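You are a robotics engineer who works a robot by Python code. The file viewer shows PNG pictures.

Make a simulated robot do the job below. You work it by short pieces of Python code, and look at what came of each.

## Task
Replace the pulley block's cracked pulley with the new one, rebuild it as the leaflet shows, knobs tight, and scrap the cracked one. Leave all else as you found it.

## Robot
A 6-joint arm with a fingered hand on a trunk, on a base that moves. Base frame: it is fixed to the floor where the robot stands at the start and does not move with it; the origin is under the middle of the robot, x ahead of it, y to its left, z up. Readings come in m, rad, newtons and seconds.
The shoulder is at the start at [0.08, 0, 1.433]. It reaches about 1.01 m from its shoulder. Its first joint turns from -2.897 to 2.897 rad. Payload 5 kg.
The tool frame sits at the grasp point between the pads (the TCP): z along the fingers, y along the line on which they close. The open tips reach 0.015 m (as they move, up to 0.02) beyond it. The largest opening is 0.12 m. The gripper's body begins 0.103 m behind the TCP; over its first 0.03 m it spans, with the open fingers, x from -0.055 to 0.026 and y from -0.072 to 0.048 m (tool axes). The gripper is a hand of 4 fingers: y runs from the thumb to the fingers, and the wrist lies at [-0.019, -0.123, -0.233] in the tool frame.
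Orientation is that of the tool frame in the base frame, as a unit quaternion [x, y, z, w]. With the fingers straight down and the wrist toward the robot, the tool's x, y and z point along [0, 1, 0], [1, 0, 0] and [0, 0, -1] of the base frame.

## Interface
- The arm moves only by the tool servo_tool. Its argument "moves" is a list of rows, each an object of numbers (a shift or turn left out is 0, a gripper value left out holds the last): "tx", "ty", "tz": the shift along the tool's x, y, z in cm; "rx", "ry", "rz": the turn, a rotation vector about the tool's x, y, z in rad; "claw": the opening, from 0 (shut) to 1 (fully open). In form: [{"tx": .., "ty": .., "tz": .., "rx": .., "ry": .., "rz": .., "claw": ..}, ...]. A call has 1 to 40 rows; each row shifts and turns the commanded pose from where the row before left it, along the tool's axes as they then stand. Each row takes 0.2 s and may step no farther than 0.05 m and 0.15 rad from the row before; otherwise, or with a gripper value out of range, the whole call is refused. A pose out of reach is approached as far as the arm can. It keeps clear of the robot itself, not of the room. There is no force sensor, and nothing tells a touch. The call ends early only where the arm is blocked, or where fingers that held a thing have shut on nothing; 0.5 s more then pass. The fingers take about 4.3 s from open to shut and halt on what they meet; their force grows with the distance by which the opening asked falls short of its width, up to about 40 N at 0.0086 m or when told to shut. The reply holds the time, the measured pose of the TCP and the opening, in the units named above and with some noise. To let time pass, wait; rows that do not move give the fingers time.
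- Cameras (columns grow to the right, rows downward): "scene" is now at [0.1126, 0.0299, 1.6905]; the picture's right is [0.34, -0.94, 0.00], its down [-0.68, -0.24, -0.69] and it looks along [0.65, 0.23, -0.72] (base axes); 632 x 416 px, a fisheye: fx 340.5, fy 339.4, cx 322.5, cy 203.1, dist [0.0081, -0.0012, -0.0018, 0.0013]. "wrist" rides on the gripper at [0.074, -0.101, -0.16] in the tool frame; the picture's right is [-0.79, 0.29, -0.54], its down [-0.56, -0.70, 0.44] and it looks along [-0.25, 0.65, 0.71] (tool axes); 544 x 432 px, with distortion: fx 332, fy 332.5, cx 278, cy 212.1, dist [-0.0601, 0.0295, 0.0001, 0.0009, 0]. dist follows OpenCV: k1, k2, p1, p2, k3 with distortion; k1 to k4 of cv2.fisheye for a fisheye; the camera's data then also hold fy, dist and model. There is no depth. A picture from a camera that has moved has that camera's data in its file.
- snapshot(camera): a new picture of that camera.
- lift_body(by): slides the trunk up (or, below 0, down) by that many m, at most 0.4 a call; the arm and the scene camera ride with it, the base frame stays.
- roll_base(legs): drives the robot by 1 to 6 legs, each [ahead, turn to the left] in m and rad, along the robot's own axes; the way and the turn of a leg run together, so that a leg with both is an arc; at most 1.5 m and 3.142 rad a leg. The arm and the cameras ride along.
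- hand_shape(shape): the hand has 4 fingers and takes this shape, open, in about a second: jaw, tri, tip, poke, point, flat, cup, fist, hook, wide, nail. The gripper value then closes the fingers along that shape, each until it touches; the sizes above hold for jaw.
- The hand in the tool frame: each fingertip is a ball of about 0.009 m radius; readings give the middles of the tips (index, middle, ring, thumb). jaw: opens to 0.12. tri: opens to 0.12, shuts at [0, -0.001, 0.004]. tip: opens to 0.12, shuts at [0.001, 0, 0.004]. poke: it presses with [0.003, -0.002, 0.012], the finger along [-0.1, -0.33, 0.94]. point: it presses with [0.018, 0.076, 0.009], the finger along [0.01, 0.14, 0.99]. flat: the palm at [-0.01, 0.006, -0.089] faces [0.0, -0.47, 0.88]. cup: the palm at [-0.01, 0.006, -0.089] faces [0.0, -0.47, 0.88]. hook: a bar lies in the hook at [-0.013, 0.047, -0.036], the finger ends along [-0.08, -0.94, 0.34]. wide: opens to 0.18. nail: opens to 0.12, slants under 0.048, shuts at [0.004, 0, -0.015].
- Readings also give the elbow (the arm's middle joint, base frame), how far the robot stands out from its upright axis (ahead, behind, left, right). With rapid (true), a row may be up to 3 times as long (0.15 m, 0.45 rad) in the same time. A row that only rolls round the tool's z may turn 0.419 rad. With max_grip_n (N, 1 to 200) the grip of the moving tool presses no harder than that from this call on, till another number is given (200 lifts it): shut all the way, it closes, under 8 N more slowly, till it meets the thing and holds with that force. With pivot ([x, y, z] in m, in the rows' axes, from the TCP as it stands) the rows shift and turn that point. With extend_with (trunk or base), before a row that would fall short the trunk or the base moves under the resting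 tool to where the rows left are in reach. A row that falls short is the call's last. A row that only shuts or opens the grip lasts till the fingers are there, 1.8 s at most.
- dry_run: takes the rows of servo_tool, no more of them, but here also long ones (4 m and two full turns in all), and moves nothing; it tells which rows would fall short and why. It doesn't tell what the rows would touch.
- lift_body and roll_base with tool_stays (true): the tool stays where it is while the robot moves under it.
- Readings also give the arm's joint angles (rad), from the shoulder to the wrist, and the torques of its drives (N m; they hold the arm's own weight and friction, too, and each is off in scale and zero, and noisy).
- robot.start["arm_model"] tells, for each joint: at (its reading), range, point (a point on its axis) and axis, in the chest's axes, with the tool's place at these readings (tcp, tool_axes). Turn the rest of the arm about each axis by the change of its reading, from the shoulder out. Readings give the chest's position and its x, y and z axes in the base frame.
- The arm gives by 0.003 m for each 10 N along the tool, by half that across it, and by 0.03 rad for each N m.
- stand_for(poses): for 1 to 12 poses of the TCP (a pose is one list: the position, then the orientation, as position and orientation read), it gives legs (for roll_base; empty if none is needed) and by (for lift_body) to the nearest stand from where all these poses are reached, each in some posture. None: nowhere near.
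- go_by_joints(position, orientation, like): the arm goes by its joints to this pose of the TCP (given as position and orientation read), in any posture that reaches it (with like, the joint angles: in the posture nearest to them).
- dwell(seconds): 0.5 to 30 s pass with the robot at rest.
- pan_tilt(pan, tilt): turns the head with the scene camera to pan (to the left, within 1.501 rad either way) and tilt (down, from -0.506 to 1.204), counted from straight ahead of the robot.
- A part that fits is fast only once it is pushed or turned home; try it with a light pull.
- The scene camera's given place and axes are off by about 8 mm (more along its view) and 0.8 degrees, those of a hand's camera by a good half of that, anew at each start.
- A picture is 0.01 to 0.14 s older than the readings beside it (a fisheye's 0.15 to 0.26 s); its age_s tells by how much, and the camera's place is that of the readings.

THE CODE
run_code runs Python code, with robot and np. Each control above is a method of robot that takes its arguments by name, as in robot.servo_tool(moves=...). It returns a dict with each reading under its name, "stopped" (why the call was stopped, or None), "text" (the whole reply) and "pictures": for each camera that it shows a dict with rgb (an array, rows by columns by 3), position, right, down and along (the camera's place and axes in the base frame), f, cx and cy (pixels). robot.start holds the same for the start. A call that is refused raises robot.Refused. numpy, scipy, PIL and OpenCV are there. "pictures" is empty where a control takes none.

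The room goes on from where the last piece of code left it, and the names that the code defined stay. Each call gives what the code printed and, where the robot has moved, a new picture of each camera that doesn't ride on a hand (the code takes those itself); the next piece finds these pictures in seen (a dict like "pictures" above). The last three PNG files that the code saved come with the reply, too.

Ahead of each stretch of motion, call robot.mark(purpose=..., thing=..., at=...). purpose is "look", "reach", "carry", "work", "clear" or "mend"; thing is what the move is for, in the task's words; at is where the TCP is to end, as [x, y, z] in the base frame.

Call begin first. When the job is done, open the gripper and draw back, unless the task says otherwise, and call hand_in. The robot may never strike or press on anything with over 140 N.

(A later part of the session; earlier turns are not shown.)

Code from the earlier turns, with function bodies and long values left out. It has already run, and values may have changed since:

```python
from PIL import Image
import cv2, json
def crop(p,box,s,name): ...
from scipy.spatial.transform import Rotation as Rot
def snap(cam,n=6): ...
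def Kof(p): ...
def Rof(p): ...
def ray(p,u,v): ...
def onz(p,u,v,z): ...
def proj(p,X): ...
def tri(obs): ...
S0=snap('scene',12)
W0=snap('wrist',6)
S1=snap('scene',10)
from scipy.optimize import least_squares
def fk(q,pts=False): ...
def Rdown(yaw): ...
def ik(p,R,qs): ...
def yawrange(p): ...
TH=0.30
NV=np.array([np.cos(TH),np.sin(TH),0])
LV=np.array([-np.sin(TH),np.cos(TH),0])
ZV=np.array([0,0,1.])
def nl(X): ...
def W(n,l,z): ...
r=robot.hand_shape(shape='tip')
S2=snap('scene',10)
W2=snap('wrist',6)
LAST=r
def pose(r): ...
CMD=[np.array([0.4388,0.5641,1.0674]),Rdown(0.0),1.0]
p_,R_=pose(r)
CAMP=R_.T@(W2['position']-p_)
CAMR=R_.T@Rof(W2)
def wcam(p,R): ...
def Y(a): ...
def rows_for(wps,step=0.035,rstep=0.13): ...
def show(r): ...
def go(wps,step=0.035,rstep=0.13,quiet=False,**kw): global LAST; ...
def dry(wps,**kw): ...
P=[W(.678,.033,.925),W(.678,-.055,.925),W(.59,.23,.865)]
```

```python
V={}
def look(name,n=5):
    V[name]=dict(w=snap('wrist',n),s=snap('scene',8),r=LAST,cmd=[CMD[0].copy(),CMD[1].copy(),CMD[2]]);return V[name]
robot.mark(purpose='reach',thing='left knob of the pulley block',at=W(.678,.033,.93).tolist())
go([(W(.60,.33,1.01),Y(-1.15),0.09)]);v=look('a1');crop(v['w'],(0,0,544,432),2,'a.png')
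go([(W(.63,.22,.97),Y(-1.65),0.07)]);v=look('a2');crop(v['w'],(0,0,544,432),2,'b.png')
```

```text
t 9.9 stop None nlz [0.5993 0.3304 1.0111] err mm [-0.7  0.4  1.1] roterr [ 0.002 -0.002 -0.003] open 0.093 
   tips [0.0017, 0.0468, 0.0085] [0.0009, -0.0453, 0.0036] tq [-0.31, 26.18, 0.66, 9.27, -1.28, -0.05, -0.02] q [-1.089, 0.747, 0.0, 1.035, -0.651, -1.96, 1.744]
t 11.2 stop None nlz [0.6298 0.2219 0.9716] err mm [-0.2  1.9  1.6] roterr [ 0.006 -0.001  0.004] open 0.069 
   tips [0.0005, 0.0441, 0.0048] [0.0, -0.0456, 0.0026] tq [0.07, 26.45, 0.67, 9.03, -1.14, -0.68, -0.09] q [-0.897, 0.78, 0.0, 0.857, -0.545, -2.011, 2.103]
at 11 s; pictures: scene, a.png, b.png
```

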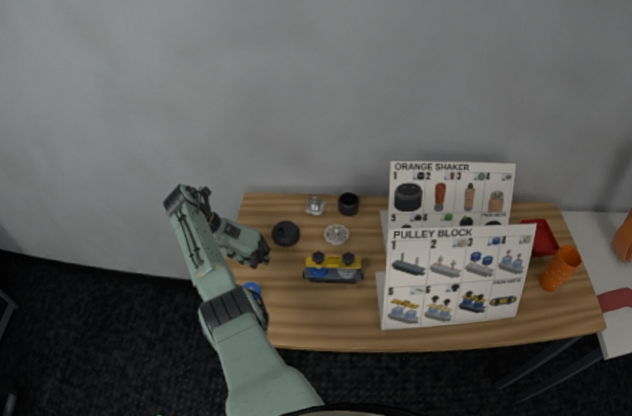

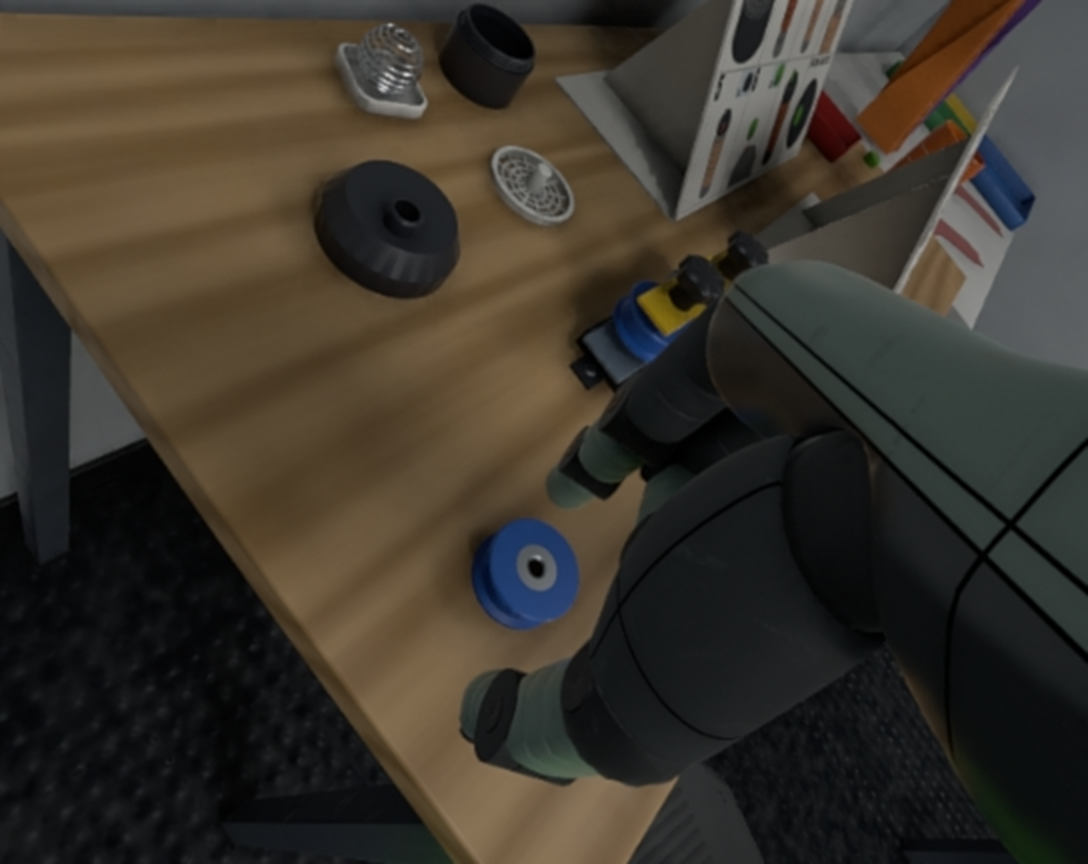

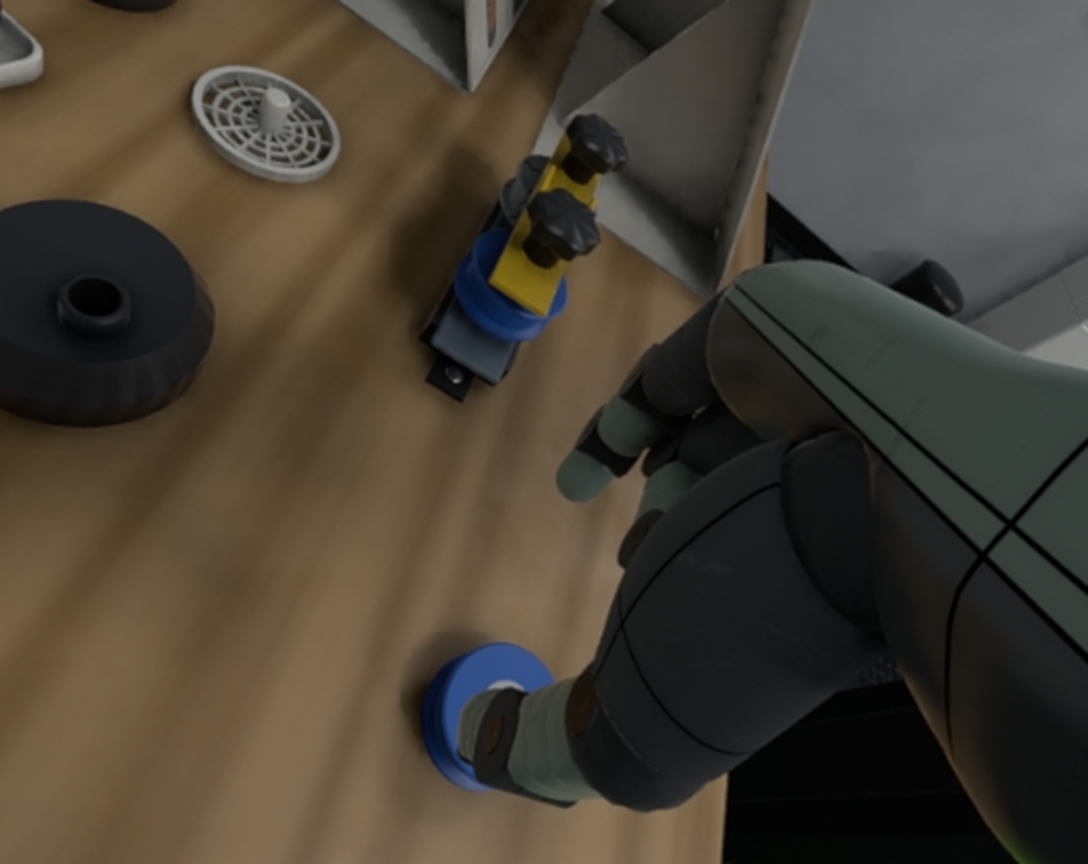

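```python
from PIL import ImageDraw
def zoom(p,box,s,name,gamma=0.7,pts=None,lines=None,grid=10):
    a=(255*(p['rgb']/255.)**gamma).astype(np.uint8)
    box=[int(round(b)) for b in box]
    im=Image.fromarray(a).crop(box);im=im.resize((int(im.width*s),int(im.height*s)),Image.BICUBIC);d=ImageDraw.Draw(im)
    f=lambda u,v:((u-box[0]+.5)*s,(v-box[1]+.5)*s)
    if grid:
        for u in range((box[0]//grid+1)*grid,box[2],grid):
            x=f(u,0)[0];d.line([x,0,x,8],fill='yellow');d.text((x+2,8),str(u),fill='yellow')
        for v in range((box[1]//grid+1)*grid,box[3],grid):
            y=f(0,v)[1];d.line([0,y,8,y],fill='yellow');d.text((10,y-5),str(v),fill='yellow')
    if pts is not None:
        for u,v in proj(p,pts):
            x,y=f(u,v);d.line([x-5,y,x+5,y],fill='red');d.line([x,y-5,x,y+5],fill='red')
    for i,L in enumerate(lines or []):
        d.line([f(u,v) for u,v in proj(p,L)],fill=['red','lime','cyan','magenta','orange'][i%5])
    if name: im.save(name)
    return im
def unz(box,s,x,y): return (x/s+box[0]-.5,y/s+box[1]-.5)
zoom(V['a1']['w'],(280,105,400,205),9,'a.png',.55)
zoom(V['a2']['w'],(200,45,330,205),7,'b.png',.55)
zoom(V['a2']['w'],(420,110,544,200),8,'c.png',.55)
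```

```text
at 11 s; pictures: a.png, b.png, c.png
```

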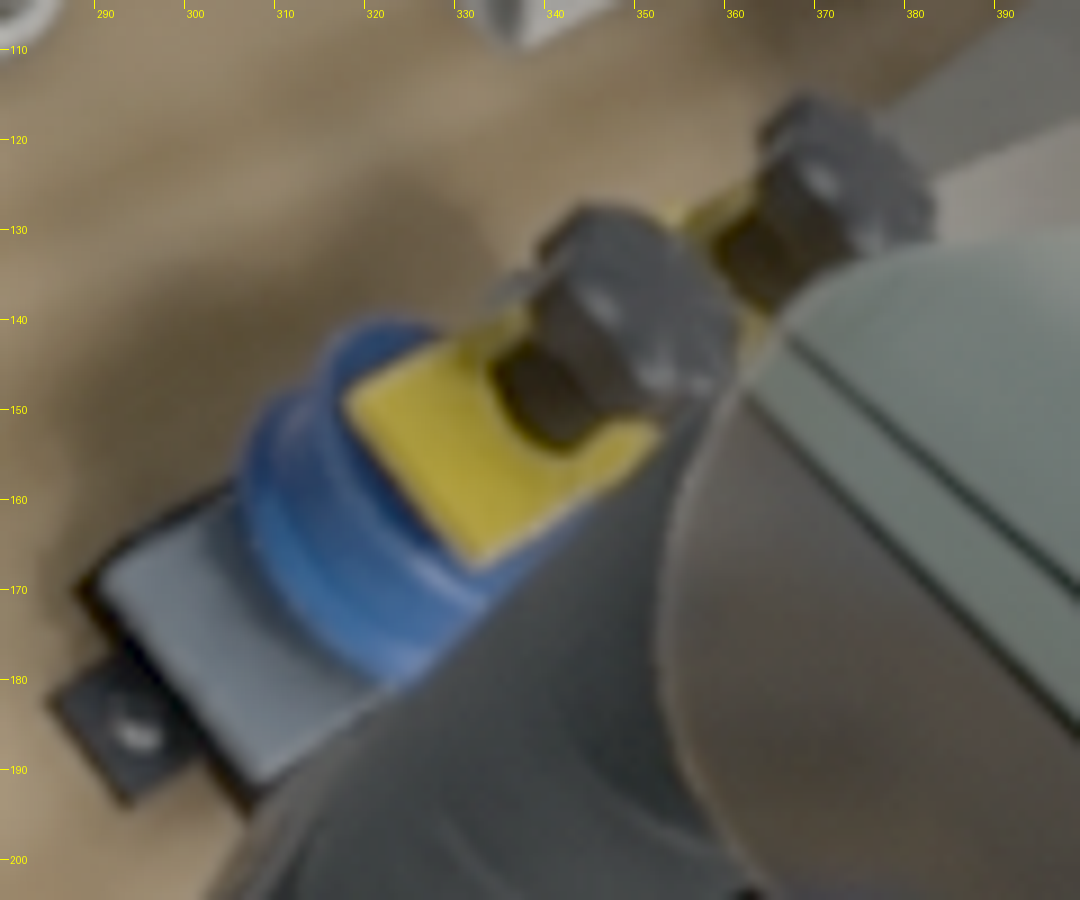

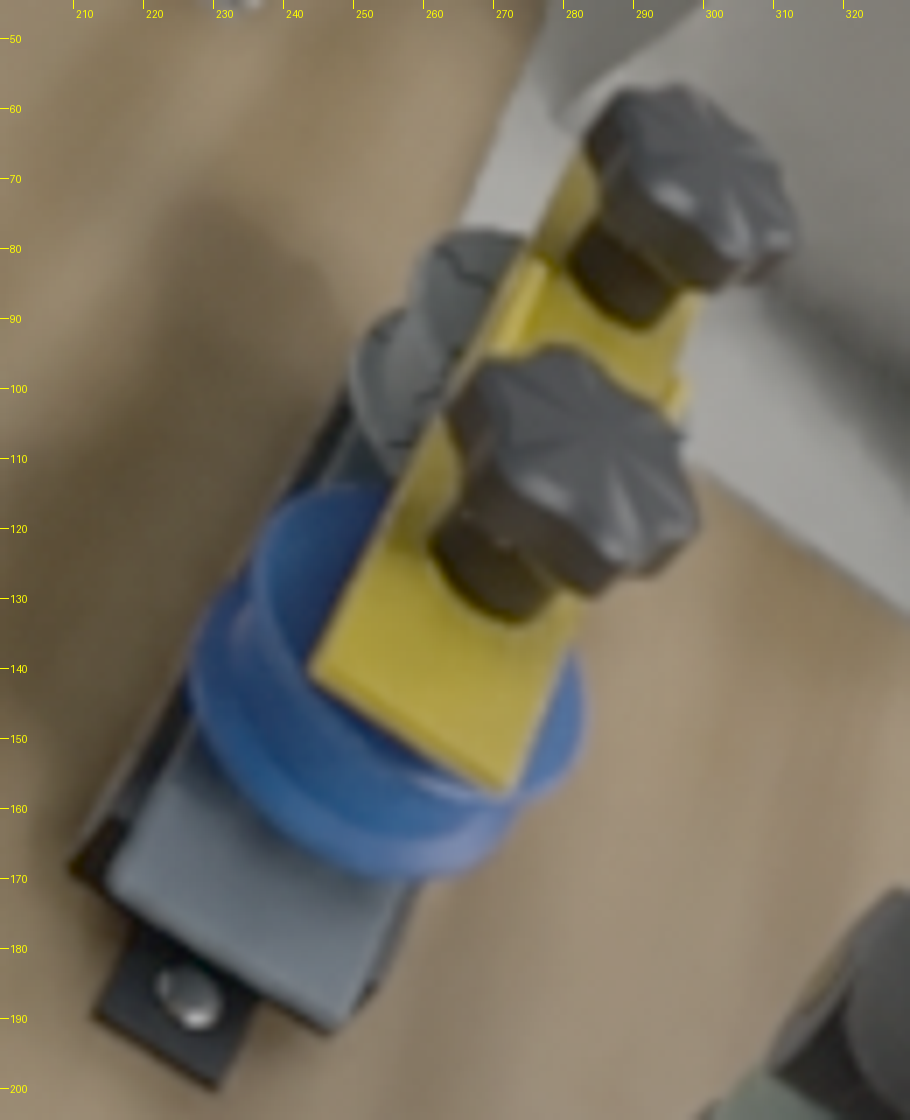

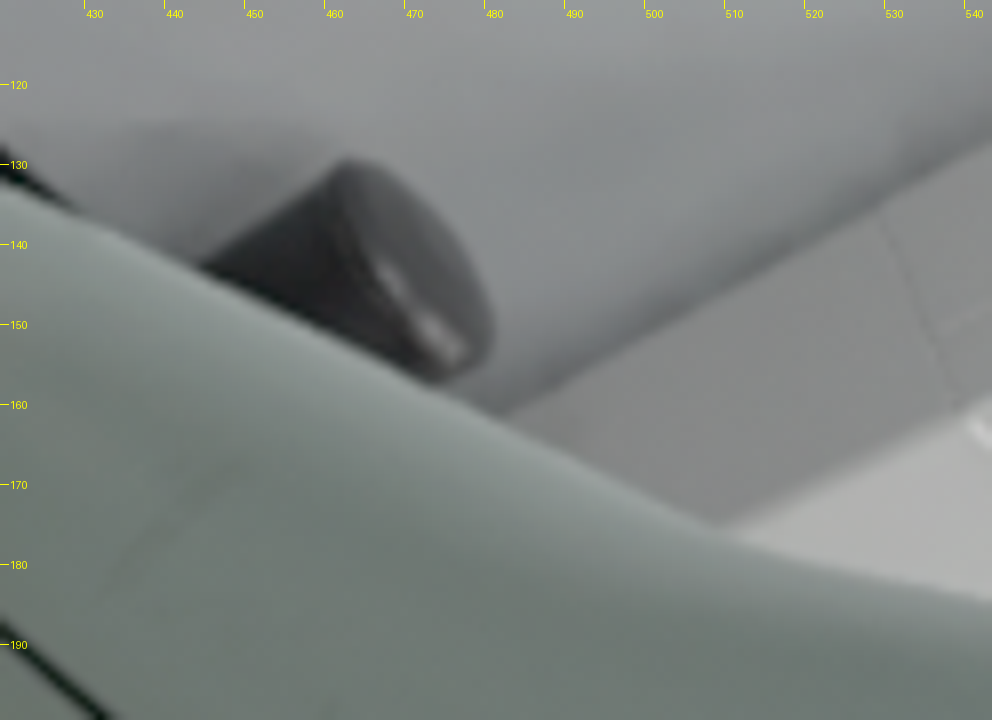

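```python
A1=V['a1']['w'];A2=V['a2']['w']
u1=lambda x,y:unz((280,105),9,x,y);u2=lambda x,y:unz((200,45),7,x,y);u0=lambda x,y:unz((290,225),12,x,y)
OB=dict(
kL=[(A1,*u1(650,292)),(A2,*u2(590,445)),(S0,*u0(338,245))],
kR=[(A1,*u1(858,168)),(A2,*u2(703,168)),(S0,*u0(716,258))],
pLB=[(A1,*u1(348,400)),(A2,*u2(314,660)),(S0,*u0(188,255))],
pLF=[(A1,*u1(483,567)),(A2,*u2(513,780)),(S0,*u0(183,372))],
tabB=[(A1,*u1(47,704)),(A2,*u2(92,1015))],
tabF=[(A1,*u1(126,808)),(A2,*u2(216,1091))],
bolt=[(A1,*u1(137,724)),(A2,*u2(190,995))],
new=[(A1,268,283.5),(S0,246.5,281)])
for n,o in OB.items():
    X,e=tri(o);print(n,nl(X),e, nl(tri(o[:2])[0]))
```

```text
kL [0.6627 0.0344 0.9485] [array([ 0.5, -1.6]), array([-1.2, -3.1]), array([-0.8,  1.8])] [0.6609 0.0401 0.9498]
kR [ 0.6627 -0.051   0.9482] [array([ 0.5, -1.3]), array([-1. , -2.8]), array([-0.7,  1.8])] [ 0.661  -0.0429  0.9501]
pLB [0.6788 0.0712 0.9188] [array([ 0. , -2.9]), array([-0.6, -2.8]), array([-0.9,  2.1])] [0.6763 0.0686 0.9142]
pLF [0.6461 0.0698 0.919 ] [array([ 0.4, -2.7]), array([-0.9, -2. ]), array([-0.9,  1.9])] [0.6434 0.0673 0.9147]
tabB [0.6714 0.0854 0.8425] [array([-0.5, -0. ]), array([ 0.7, -0.2])] [0.6714 0.0854 0.8425]
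tabF [0.6493 0.0885 0.8456] [array([-0.2, -0. ]), array([ 0.3, -0.1])] [0.6493 0.0885 0.8456]
bolt [0.6598 0.0755 0.8472] [array([-0.3, -0. ]), array([ 0.4, -0.1])] [0.6598 0.0755 0.8472]
new [0.5854 0.2327 0.8676] [array([ 0.1, -4.1]), array([-1. ,  1.2])] [0.5854 0.2327 0.8676]
at 11 s; pictures: none, as the robot has not moved
```

```python
X,e=tri([(S0,390.5,212),(A1,508.3,33.5)]);print('leaf top',nl(X),e)
robot.mark(purpose='reach',thing='left knob of the pulley block',at=W(.661,.035,.946).tolist())
go([(W(.652,.12,.978),Y(-1.57),0.066)]);v=look('a3');crop(v['w'],(0,0,544,432),2,'a.png')
zoom(v['w'],(170,70,330,280),5,'b.png',.55)
```

```text
leaf top [ 0.6397 -0.1366  1.1294] [array([ 0.1, -2.4]), array([-0.9,  4.4])]
t 11.8 stop None nlz [0.6359 0.2002 0.973 ] err mm [-16.1  80.2  -5. ] roterr [ 0.006  0.001 -0.058] open 0.0694 
   tips [-0.0004, 0.0435, 0.005] [0.0, -0.0456, 0.0026] tq [-0.06, 25.05, 0.3, 9.44, -1.14, -0.49, 0.08] q [-0.864, 0.75, 0.0, 0.918, -0.567, -2.009, 2.037]
at 12 s; pictures: scene, a.png, b.png
```

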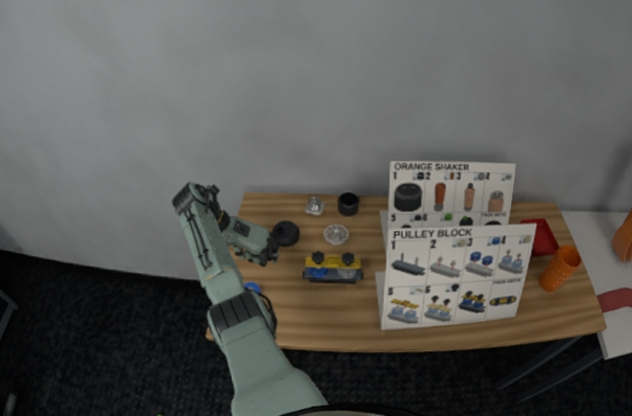

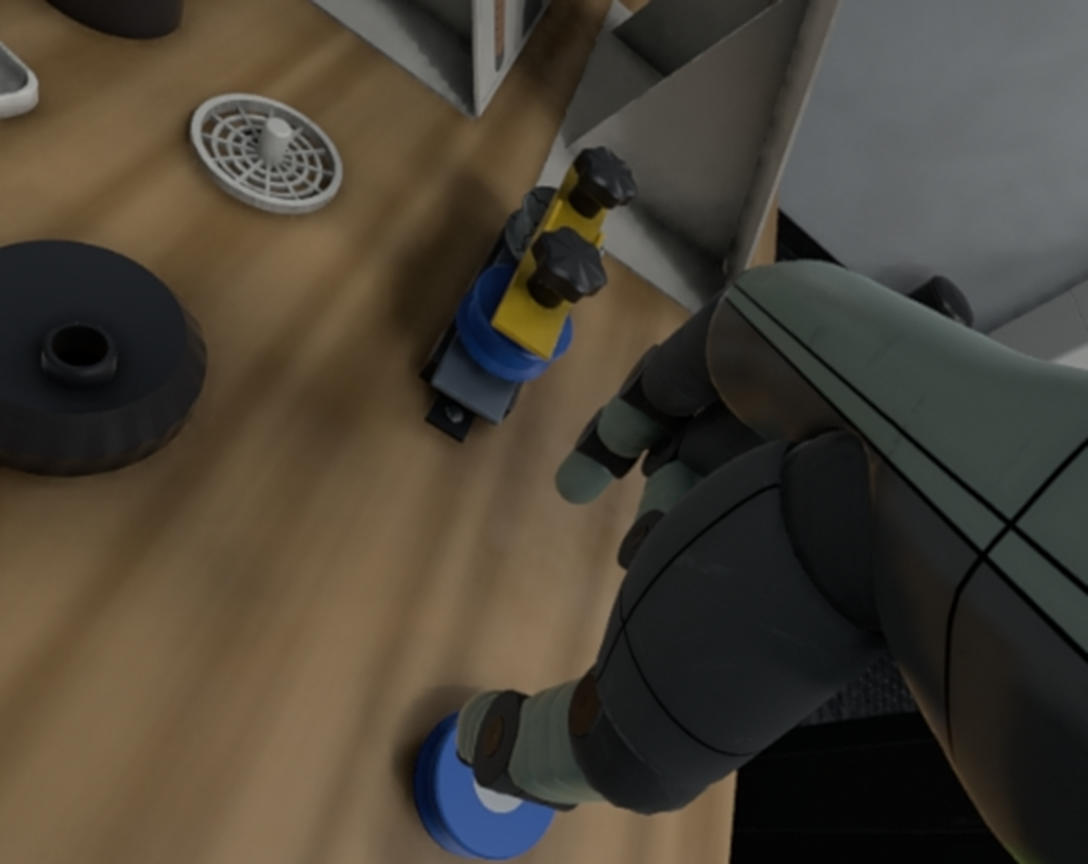

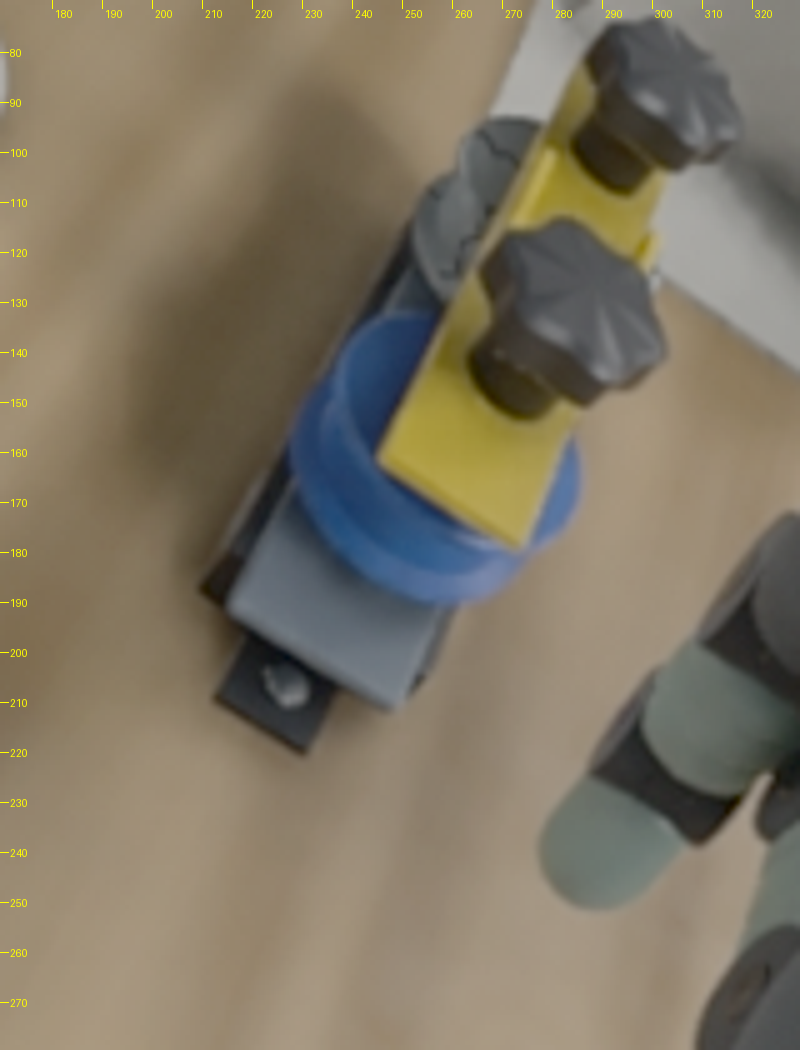

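```python
print(LAST['text']);print([k for k in LAST.keys()])
for H in [1.483,1.51,1.53,1.55]:
    for P_ in [W(.661,.035,.946),W(.661,.035,.99),W(.661,-.051,.946),W(.661,-.051,.88),W(.585,.233,.86),W(.56,.05,.87)]:
        y=yawrange(P_-[0,0,H]);print(H,nl(P_),[round(np.degrees(a[0]-TH)) for a in y[2]])
```

```text
clock: 11.8
position: [0.5483, 0.3792, 0.973]
orientation: [0.993, 0.121, -0.001, -0.003]
opening: 0.0694
shape: tip
fingertips: [[-0.0004, 0.0435, 0.005], [-0.0123, -0.0044, -0.0556], [-0.0325, -0.0072, -0.0646], [0.0, -0.0456, 0.0026]]
joint angles: [-0.864, 0.75, 0.0, 0.918, -0.567, -2.009, 2.037]
joint torques: [-0.06, 25.05, 0.3, 9.44, -1.14, -0.49, 0.08]
elbow: [0.2781, 0.2364, 1.2141]
out of reach, approached as far as the arm can: row 1 (row 1: joint 5 at its end (1 is at the shoulder); short by 0.012 m and 0.0 rad)
joints allow a turn about the tool's z of: [0.0, -4.189]
trunk travel left (down, up): [-0.762, 0.078]
robot x, y, heading: [-0.0007, 0.0028, -0.002]
stands out: [0.61, 0.296, 0.56, 0.338]
chest position: [-0.0001, -0.0011, 1.4823]
chest axes: [[1.0, -0.0001, -0.0002], [0.0001, 1.0, 0.0004], [0.0002, -0.0004, 1.0]]
head pan, tilt: [0.342, 0.805]
['stopped', 'text', 'clock', 'position', 'orientation', 'opening', 'shape', 'fingertips', 'joint angles', 'joint torques', 'elbow', 'out of reach, approached as far as the arm can', "joints allow a turn about the tool's z of", 'trunk travel left (down, up)', 'robot x, y, heading', 'stands out', 'chest position', 'chest axes', 'head pan, tilt', 'pictures']
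1.483 [0.661 0.035 0.946] [135, -143]
1.483 [0.661 0.035 0.99 ] [155, -92]
1.483 [ 0.661 -0.051  0.946] [129, -123]
1.483 [ 0.661 -0.051  0.88 ] [106, -129]
1.483 [0.585 0.233 0.86 ] [139, -102]
1.483 [0.56 0.05 0.87] [146, -109]
1.51 [0.661 0.035 0.946] [126, -132]
1.51 [0.661 0.035 0.99 ] [143, -103]
1.51 [ 0.661 -0.051  0.946] [120, -143]
1.51 [ 0.661 -0.051  0.88 ] [97, -120]
1.51 [0.585 0.233 0.86 ] [127, -93]
1.51 [0.56 0.05 0.87] [180, -158]
1.53 [0.661 0.035 0.946] [120, -126]
1.53 [0.661 0.035 0.99 ] [135, -140]
1.53 [ 0.661 -0.051  0.946] [112, -135]
1.53 [ 0.661 -0.051  0.88 ] [89, -115]
1.53 [0.585 0.233 0.86 ] [121, -85]
1.53 [0.56 0.05 0.87] [180, -158]
1.55 [0.661 0.035 0.946] [112, -120]
1.55 [0.661 0.035 0.99 ] [126, -135]
1.55 [ 0.661 -0.051  0.946] [106, -129]
1.55 [ 0.661 -0.051  0.88 ] [83, -106]
1.55 [0.585 0.233 0.86 ] [113, -76]
1.55 [0.56 0.05 0.87] [155, -155]
at 12 s; pictures: none, as the robot has not moved
```

```python
def toolpose(w=None):
    if w is None: w=robot.snapshot(camera='wrist')['pictures']['wrist']
    R=Rof(w)@CAMR.T;return np.array(w['position'])-R@CAMP,R
for k in V:
    p,R=toolpose(V[k]['w']);p2,R2=pose(V[k]['r']);print(k,R.T@(p-p2)*1e3,Rot.from_matrix(R2.T@R).as_rotvec())
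def sync():
    p,R=toolpose();CMD[0]=p;CMD[1]=R
def show(r):
    p,R=toolpose()
    print('t',r['clock'],'stop',r['stopped'],'nlz',nl(p),'err mm',np.round(nl(p-CMD[0])*1e3,1),'roterr',np.round(nl(Rot.from_matrix(R@CMD[1].T).as_rotvec()),3),'open',r['opening'],'\n   tips',r['fingertips'][0],r['fingertips'][3],'tq',r['joint torques'],'q',r['joint angles'])
def go(wps,step=0.035,rstep=0.13,quiet=False,**kw):
    global LAST
    rows,states=rows_for(wps,step,rstep)
    for i in range(0,len(rows),40):
        r=robot.servo_tool(moves=rows[i:i+40],**kw);LAST=r
        CMD[:]=states[min(i+40,len(rows))-1]
        if r['stopped'] or any('out of reach' in k for k in r):
            print('STOPPED',r['text']);show(r);sync()
            raise RuntimeError('stopped')
    if not quiet: show(r)
    return r
LAST=robot.lift_body(by=0.035);sync();CMD[2]=0.0687/.12
go([(W(.654,.11,.98),Y(-1.57),0.062)]);v=look('a4');crop(v['w'],(0,0,544,432),2,'a.png')
zoom(v['w'],(190,120,330,320),5,'b.png',.55)
```

```text
a1 [-0.5537 -0.0264  1.2058] [-0.0015 -0.0019  0.001 ]
a2 [-0.6283 -1.5614 -0.959 ] [-0.0016 -0.0004 -0.0006]
a3 [ 0.0589 -0.163  -0.2815] [-0.0015  0.0021 -0.0008]
t 13.9 stop None nlz [0.6535 0.1096 0.9774] err mm [-0.5 -0.4 -2.6] roterr [ 0.002 -0.003  0.001] open 0.0613 
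   tips [0.0, 0.0401, 0.0047] [0.0001, -0.0413, 0.0035] tq [-0.18, 24.38, 0.51, 9.67, -1.19, -0.19, 0.13] q [-0.73, 0.625, 0.0, 1.065, -0.621, -1.918, 1.852]
at 14 s; pictures: scene, a.png, b.png
```

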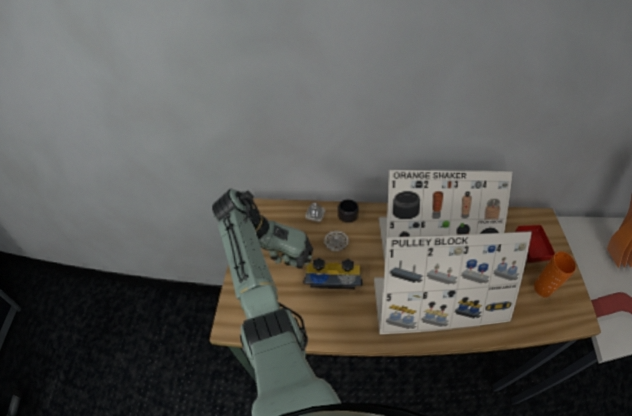

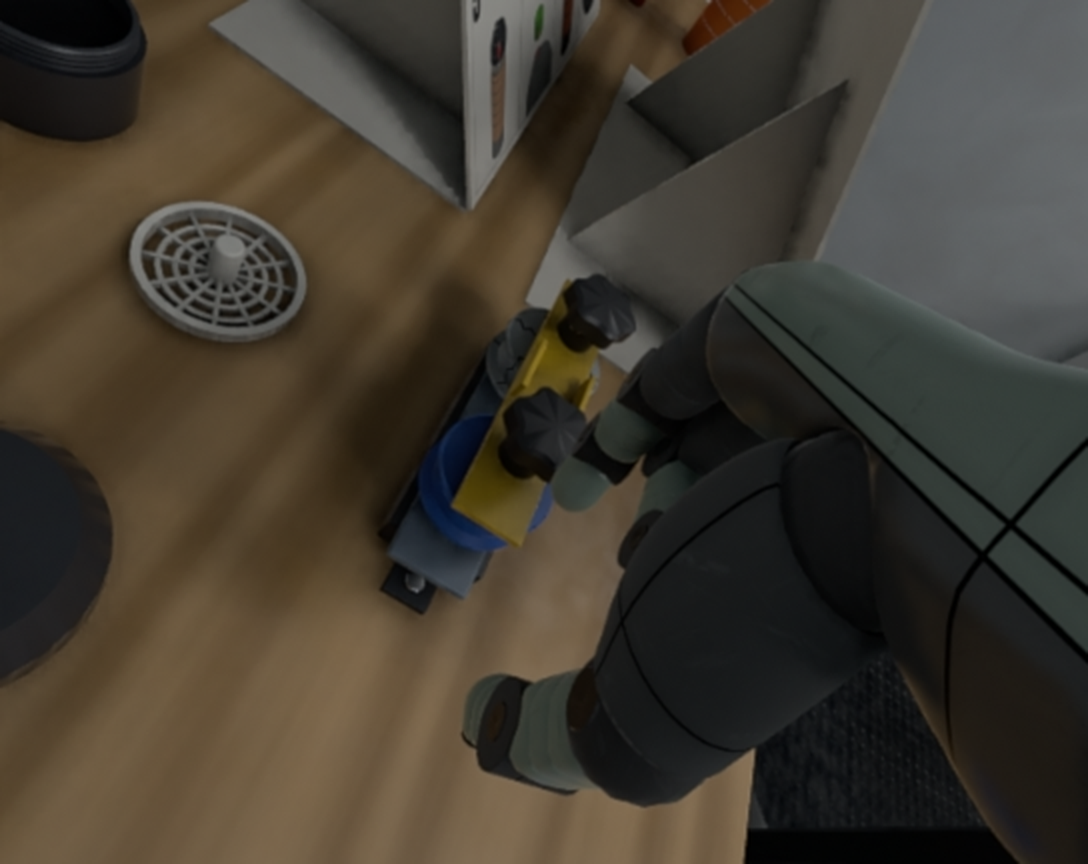

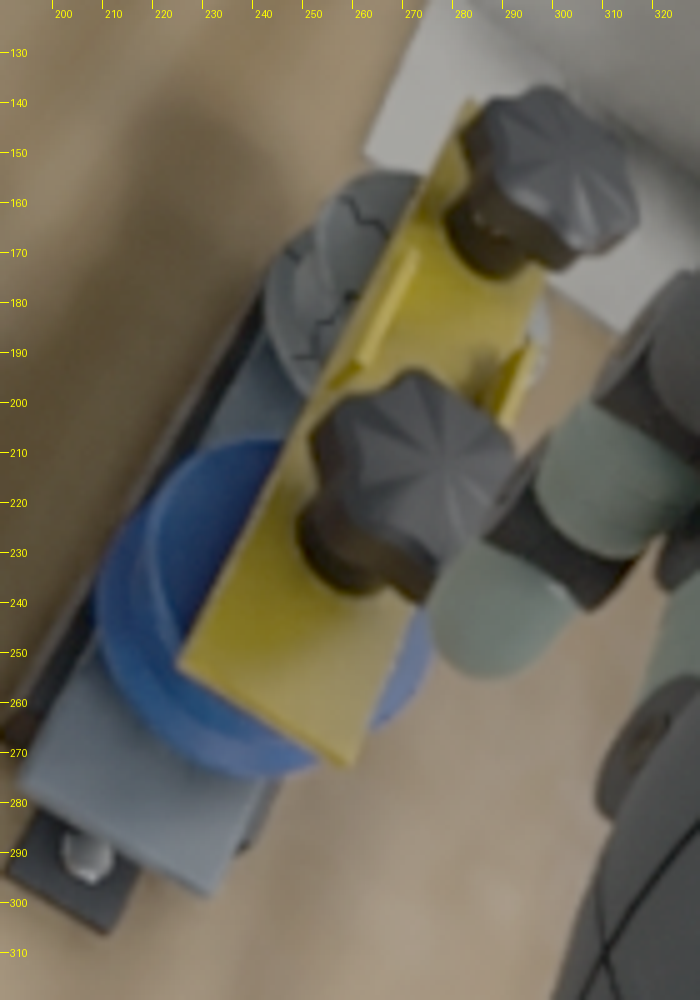

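```python
print(nl(toolpose()[0]),nl(toolpose(V['a4']['w'])[0]),nl(pose(LAST)[0]))
A3=V['a3']['w'];A4=V['a4']['w']
zoom(A4,(215,130,320,280),8,'a.png',.5)
zoom(S0,(295,230,375,280),14,'b.png',.6)
tips=[ (V[k]['w'],toolpose(V[k]['w'])[0]+toolpose(V[k]['w'])[1]@np.array(V[k]['r']['fingertips'][0])) for k in ['a2','a3','a4']]
for w,X in tips: print(proj(w,X), 332*0.009/np.linalg.norm(X-w['position']))
```

```text
[0.6535 0.1096 0.9774] [0.6535 0.1096 0.9774] [0.6534 0.1088 0.9781]
[[293.4131 229.8253]] 12.923827412960618
[[294.0324 231.2859]] 12.92079621217775
[[292.5616 234.4496]] 13.05933904154819
at 14 s; pictures: a.png, b.png
```

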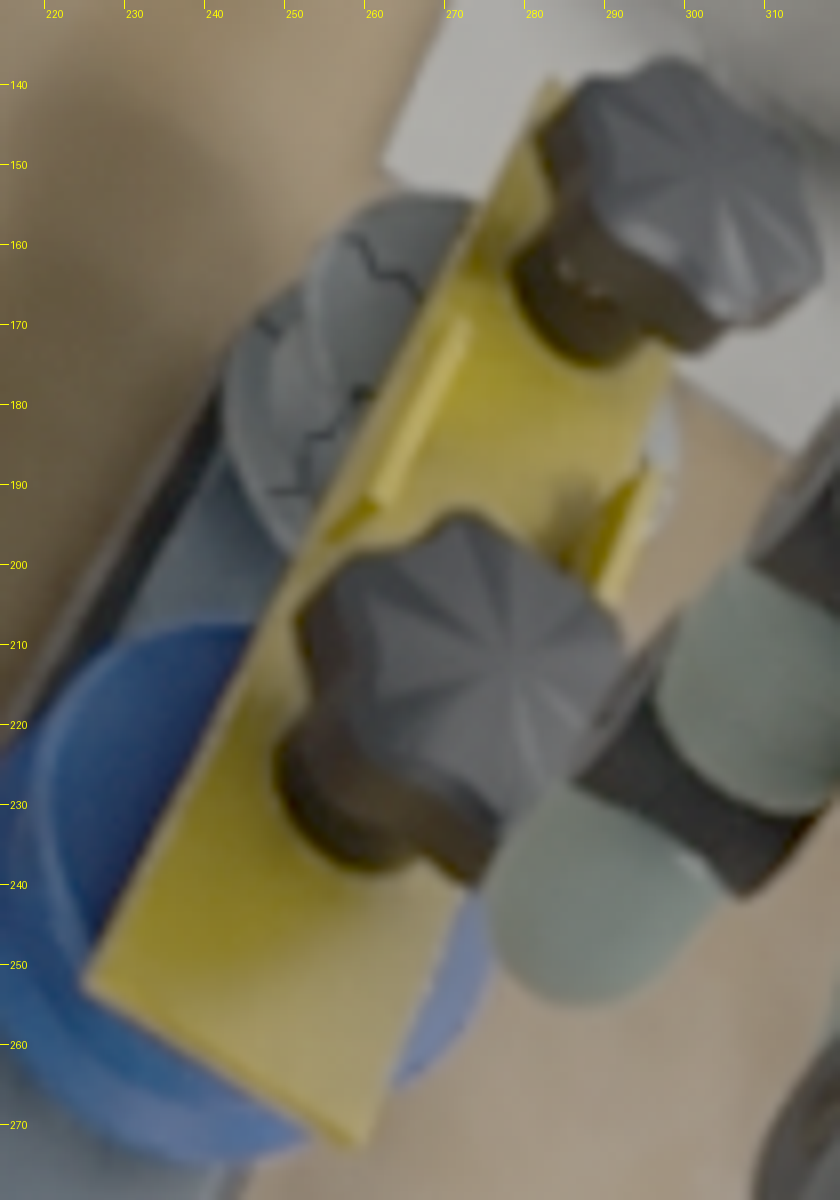

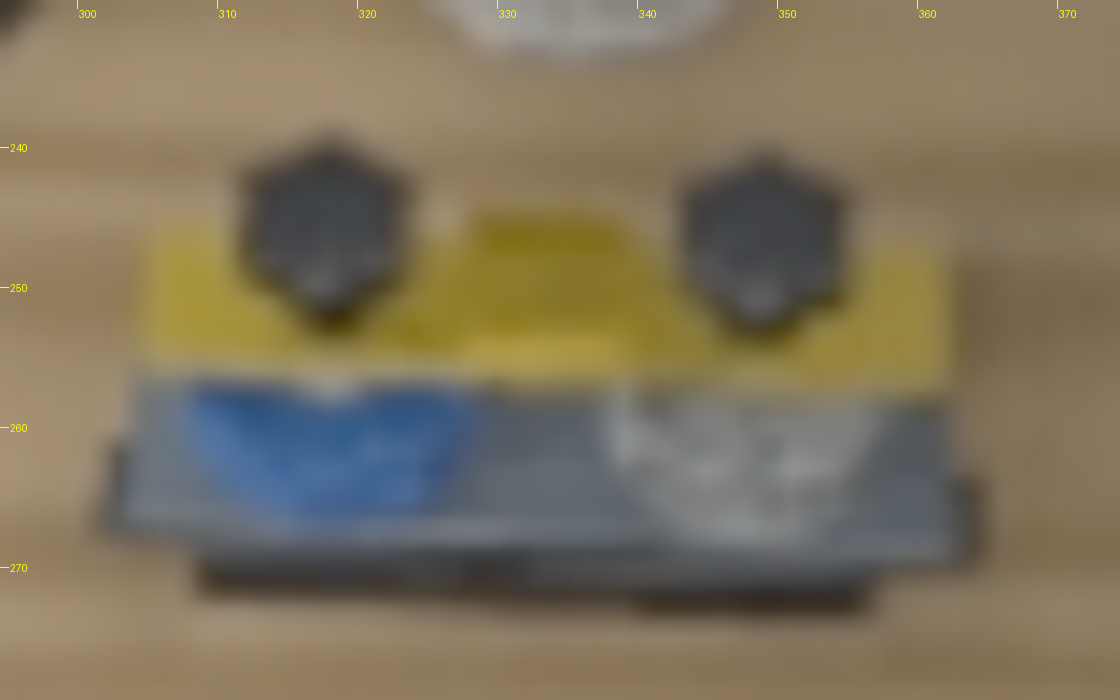

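```python
def sheet(items,name,r=12,s=9,cols=5,gamma=.6):
    ims=[]
    for lab,p,u,v in items:
        a=(255*(p['rgb']/255.)**gamma).astype(np.uint8)
        M=np.array([[1/s,0,u-r],[0,1/s,v-r]]);b=cv2.warpAffine(a,M,(2*r*s,2*r*s),flags=cv2.INTER_CUBIC|cv2.WARP_INVERSE_MAP)
        im=Image.fromarray(b);d=ImageDraw.Draw(im);c=r*s
        for x0,y0,x1,y1 in [(c-18,c,c-4,c),(c+4,c,c+18,c),(c,c-18,c,c-4),(c,c+4,c,c+18)]: d.line([x0,y0,x1,y1],fill='red')
        d.text((2,2),f'{lab} {u:.1f},{v:.1f}',fill='lime');ims.append(im)
    w=2*r*s+4;S=Image.new('RGB',(w*cols,w*((len(ims)+cols-1)//cols)))
    for i,im in enumerate(ims):S.paste(im,((i%cols)*w,(i//cols)*w))
    S.save(name)
IM=dict(W0=W0,W2=W2,A1=A1,A2=A2,A3=A3,A4=A4,S0=S0,S1=S1,S2=S2,S4=V['a4']['s'])
u3=lambda x,y:unz((170,70),5,x,y);u4=lambda x,y:unz((215,130),8,x,y);u4b=lambda x,y:unz((190,120),5,x,y)
OB=dict(
kL=dict(A1=u1(650,292),A2=u2(595,447),A3=u3(586,294),A4=u4(505,672),S0=(317.7,245.2),S1=(136,330)),
kR=dict(A1=u1(858,168),A2=u2(703,168),A3=u3(676,84),A4=u4(712,178),S0=(349.2,246.3),S1=(161,312.5)),
pLB=dict(A1=u1(347,400),A2=u2(313,660),A3=u3(381,452),A4=u4(84,976)),
pLF=dict(A1=u1(483,567),A2=u2(515,782),A3=u3(527,543),A4=u4(366,1143)),
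tabB=dict(A1=u1(47,704),A2=u2(92,1015),A3=u3(213,697),A4=u4b(3,873)),
tabF=dict(A1=u1(126,808),A2=u2(216,1091),A3=u3(305,756),A4=u4b(107,935)),
l2BL=dict(A1=(337.3,110.3),A2=(235,46.5),A3=(238.5,59.5),A4=(234,105)),
l2foot=dict(A1=(277.5,38.5),A4=(104.5,11.5),S0=(381.5,200.3)),
strain=dict(A1=(271,84),A2=(139,48.5),A3=(139,64),A4=(115,123)),
TL=dict(W0=(269.5,91.5),W2=(255,110.5),S0=(242.3,181.8),S1=(44.5,315)),
leafTL=dict(A1=(508.3,33.5),S0=(390.5,212),S1=(171,260.5)),
new=dict(A1=(268,283.5),S0=(246.5,281),S1=(105.5,401.5)),
spout=dict(A1=(202.5,105),A2=(46.7,148),A3=(39,173)))
sheet([(n+' '+k,IM[k],*OB[n][k]) for n in ['l2BL','l2foot','strain','TL','leafTL','new','spout'] for k in OB[n]],'a.png')
sheet([(n+' '+k,IM[k],*OB[n][k]) for n in ['kL','kR','pLB','pLF'] for k in OB[n]],'b.png')
```

```text
at 14 s; pictures: a.png, b.png
```

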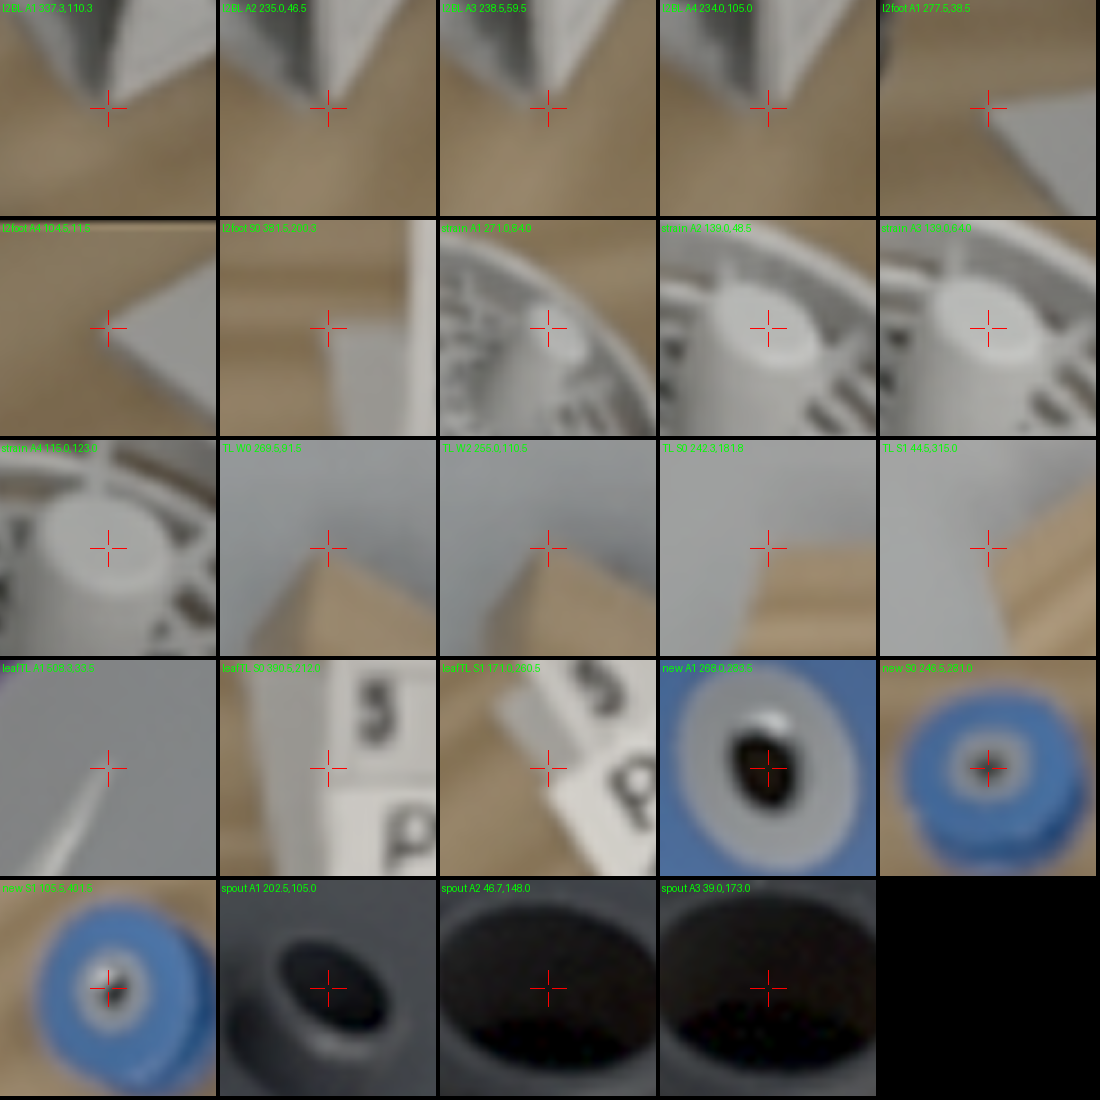

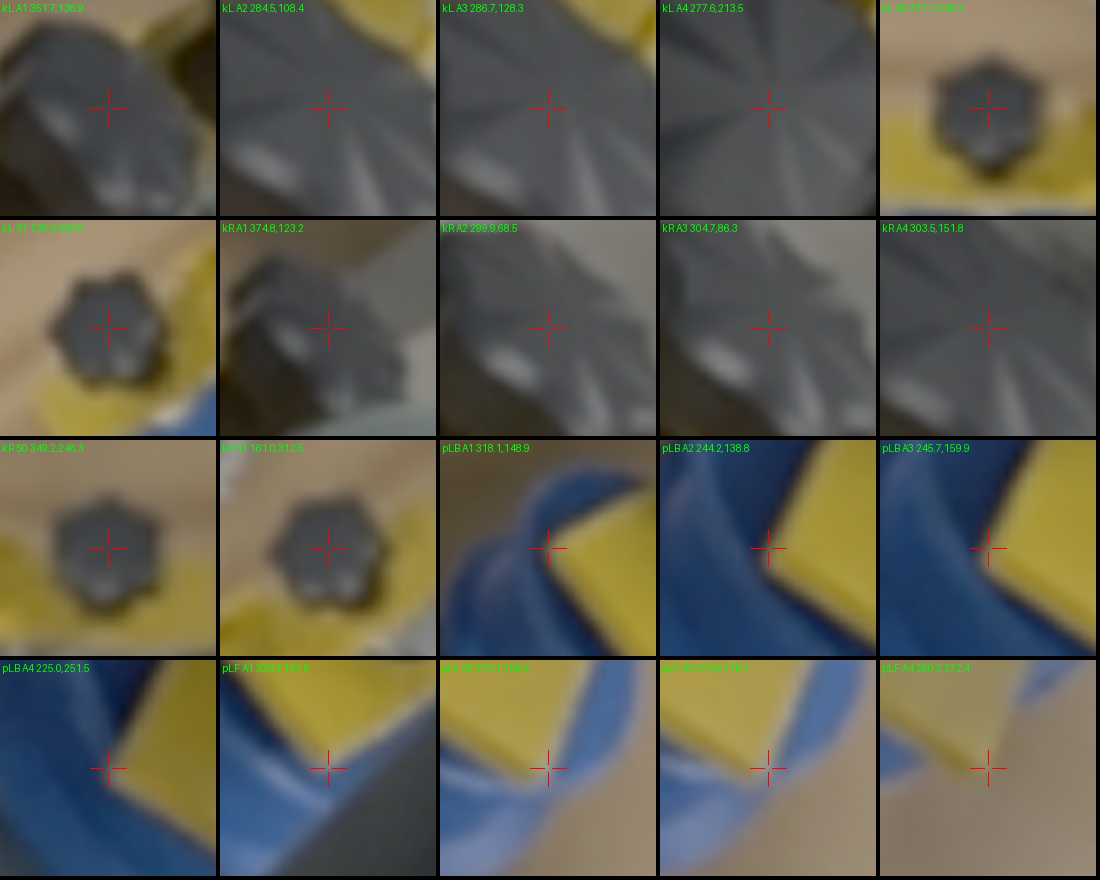

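```python
OB['l2foot']['S0']=(380.8,199.3);OB['strain']=dict(A1=(271.7,84.6),A2=(138.6,48.2),A3=(138.7,63.2),A4=(114.8,122.5))
OB['leafTL']=dict(A1=(508.2,33.8),S0=(390.3,214),S1=(170.6,263.3));OB['spout']=dict(A1=(203,105),A2=(47.2,148),A3=(39.4,172.5))
OB['TL']['W2']=(254.5,109.8);OB['new']['S1']=(105.8,401.5);OB['new']['S0']=(246.6,280.8)
CAL=dict(w=np.zeros(6),s=np.zeros(6))
def cal(p,c=None,e=None):
    if c is None: c=CAL['s' if p['model']=='fisheye' else 'w']
    R=Rof(p);q=dict(p);pos=p['position']+R@c[:3];M=R@Rot.from_rotvec(c[3:]).as_matrix()
    if e is not None:
        piv=pos+(M[:,2]*.2 if p['model']!='fisheye' else 0);E=Rot.from_rotvec(e[3:]).as_matrix();pos=piv+E@(pos-piv)+e[:3];M=E@M
    q.update(position=pos,right=M[:,0],down=M[:,1],along=M[:,2]);return q
def BA(verbose=True,sp=0.0005,sr=0.0015,extra=None):
    names=list(OB);ks=sorted({k for n in OB for k in OB[n]})
    X0=[tri([(cal(IM[k]),*OB[n][k]) for k in OB[n]])[0] for n in names]
    per={k:([i for i,n in enumerate(names) if k in OB[n]],np.array([OB[n][k] for n in names if k in OB[n]])) for k in ks}
    def f(x,det=False):
        X=x[12:12+3*len(names)].reshape(-1,3);E=x[12+3*len(names):].reshape(-1,6);res=[];D={}
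        for j,k in enumerate(ks):
            c=cal(IM[k],x[6:12] if IM[k]['model']=='fisheye' else x[:6],E[j]);d=proj(c,X[per[k][0]])-per[k][1];res.append(d.ravel()/0.4);D[k]=d
        if det:return D
        res+=[x[:3]/.003,x[3:6]/.005,x[6:9]/.006,x[9:12]/.009,(E/([sp]*3+[sr]*3)).ravel()]
        if extra: res.append(extra(dict(zip(names,X)),x))
        return np.concatenate(res)
    s=least_squares(f,np.r_[CAL['w'],CAL['s'],np.ravel(X0),np.zeros(6*len(ks))],loss='soft_l1',f_scale=2,x_scale=1e-3)
    sd=np.sqrt(np.diag(np.linalg.inv(s.jac.T@s.jac)));x=s.x
    CAL['w']=x[:6];CAL['s']=x[6:12]
    print('w',x[:6],sd[:6]);print('s',x[6:12],sd[6:12]);print('rms',{k:round(float(np.sqrt((d**2).mean())),2) for k,d in f(x,True).items()})
    out={}
    for i,n in enumerate(names):
        out[n]=x[12+3*i:15+3*i]
        if verbose:print(n,nl(out[n]),np.round(sd[12+3*i:15+3*i]*1e3,1))
    global EV;EV=dict(zip(ks,x[12+3*len(names):].reshape(-1,6)))
    return out
PTS=BA()
for w,X in tips: print(proj(cal(w),X))
```

```text
w [ 0.0006  0.0037  0.0012  0.0139 -0.009   0.0108] [0.0025 0.0025 0.0025 0.0046 0.004  0.0047]
s [-0.0068 -0.0144 -0.0028 -0.0153 -0.0071 -0.0072] [0.0043 0.0053 0.0036 0.0048 0.0045 0.0039]
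rms {'A1': 1.52, 'A2': 0.28, 'A3': 0.34, 'A4': 0.41, 'S0': 0.55, 'S1': 0.56, 'W0': 0.13, 'W2': 0.15}
kL [0.6628 0.0439 0.9517] [2.1 2.  3.5]
kR [ 0.6628 -0.04    0.9515] [2.2 2.2 3.5]
pLB [0.6793 0.077  0.92  ] [2.1 2.  3.5]
pLF [0.647  0.0766 0.9208] [2.  2.  3.5]
tabB [0.6757 0.0888 0.8457] [2.2 2.  3.6]
tabF [0.6533 0.0896 0.8461] [2.1 1.9 3.6]
l2BL [ 0.7454 -0.1685  0.8514] [3.2 4.7 4.8]
l2foot [ 0.935  -0.156   0.8562] [4.1 3.2 4.7]
strain [ 0.8212 -0.0053  0.8741] [2.9 2.8 4.1]
TL [1.0111 0.3458 0.8485] [5.9 2.9 5.4]
leafTL [ 0.6346 -0.1256  1.1282] [2.6 2.6 3.5]
new [0.5866 0.2415 0.8727] [1.9 1.9 3.9]
spout [0.7994 0.1765 0.8979] [2.7 2.3 4. ]
[[295.794  228.9769]]
[[296.4343 230.4408]]
[[294.9804 233.5838]]
at 14 s; pictures: none, as the robot has not moved
```

```python
OB['leafTL']=dict(S0=(390.3,214),S1=(170.6,263.3),S4=(385.5,237.5))
OB['leafTR']=dict(A1=(508.2,33.8),S0=(544.3,210.3),S1=(301,173),S4=(531,231.5))
OB['leafBL']=dict(S0=(384,321.7),S1=(236.3,352.3),S4=(379.5,334))
OB['kL']['S4']=(318,264);OB['kR']['S4']=(347,265)
CAL=dict(w=np.zeros(6),s=np.zeros(6))
PTS=BA()
sheet([(n+' '+k,IM[k],*OB[n][k]) for n in ['leafTL','leafTR','leafBL'] for k in OB[n]]+[(n,IM['S4'],*OB[n]['S4']) for n in ['kL','kR']],'b.png')
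for w,X in tips: print(proj(cal(w),X))
```

```text
w [ 0.0007  0.0002  0.0003  0.0116 -0.0002  0.0003] [0.0024 0.0021 0.0023 0.004  0.0031 0.0034]
s [ 0.0051 -0.0033  0.0016 -0.0048 -0.0139  0.0036] [0.0028 0.0037 0.0033 0.0032 0.0032 0.0029]
rms {'A1': 0.46, 'A2': 0.24, 'A3': 0.29, 'A4': 0.37, 'S0': 0.22, 'S1': 0.18, 'S4': 0.22, 'W0': 0.11, 'W2': 0.06}
kL [0.6625 0.0395 0.9532] [1.9 1.9 3.2]
kR [ 0.6626 -0.0446  0.9532] [2.  2.  3.3]
pLB [0.679  0.0746 0.9227] [2.  1.8 3.2]
pLF [0.6467 0.0741 0.9241] [1.9 1.8 3.2]
tabB [0.6744 0.0865 0.8486] [2.  1.7 3.4]
tabF [0.6519 0.0873 0.8494] [2.  1.8 3.4]
l2BL [ 0.7447 -0.1691  0.8547] [3.  4.3 4.4]
l2foot [ 0.9348 -0.1583  0.8557] [3.7 2.9 4.3]
strain [ 0.8206 -0.0074  0.875 ] [2.7 2.5 3.8]
TL [1.0168 0.3426 0.8489] [5.4 2.6 5. ]
leafTL [ 0.6425 -0.1332  1.1099] [8.5 2.4 9.6]
new [0.5853 0.2372 0.8742] [1.8 1.7 3.5]
spout [0.7992 0.1738 0.8978] [2.5 2.  3.7]
leafTR [ 0.6625 -0.5586  1.114 ] [3.4 3.7 3.8]
leafBL [ 0.4877 -0.1435  0.8539] [ 7.9  2.  16.4]
[[292.4913 233.4898]]
[[293.1127 234.9536]]
[[291.6306 238.1233]]
at 14 s; pictures: b.png
```

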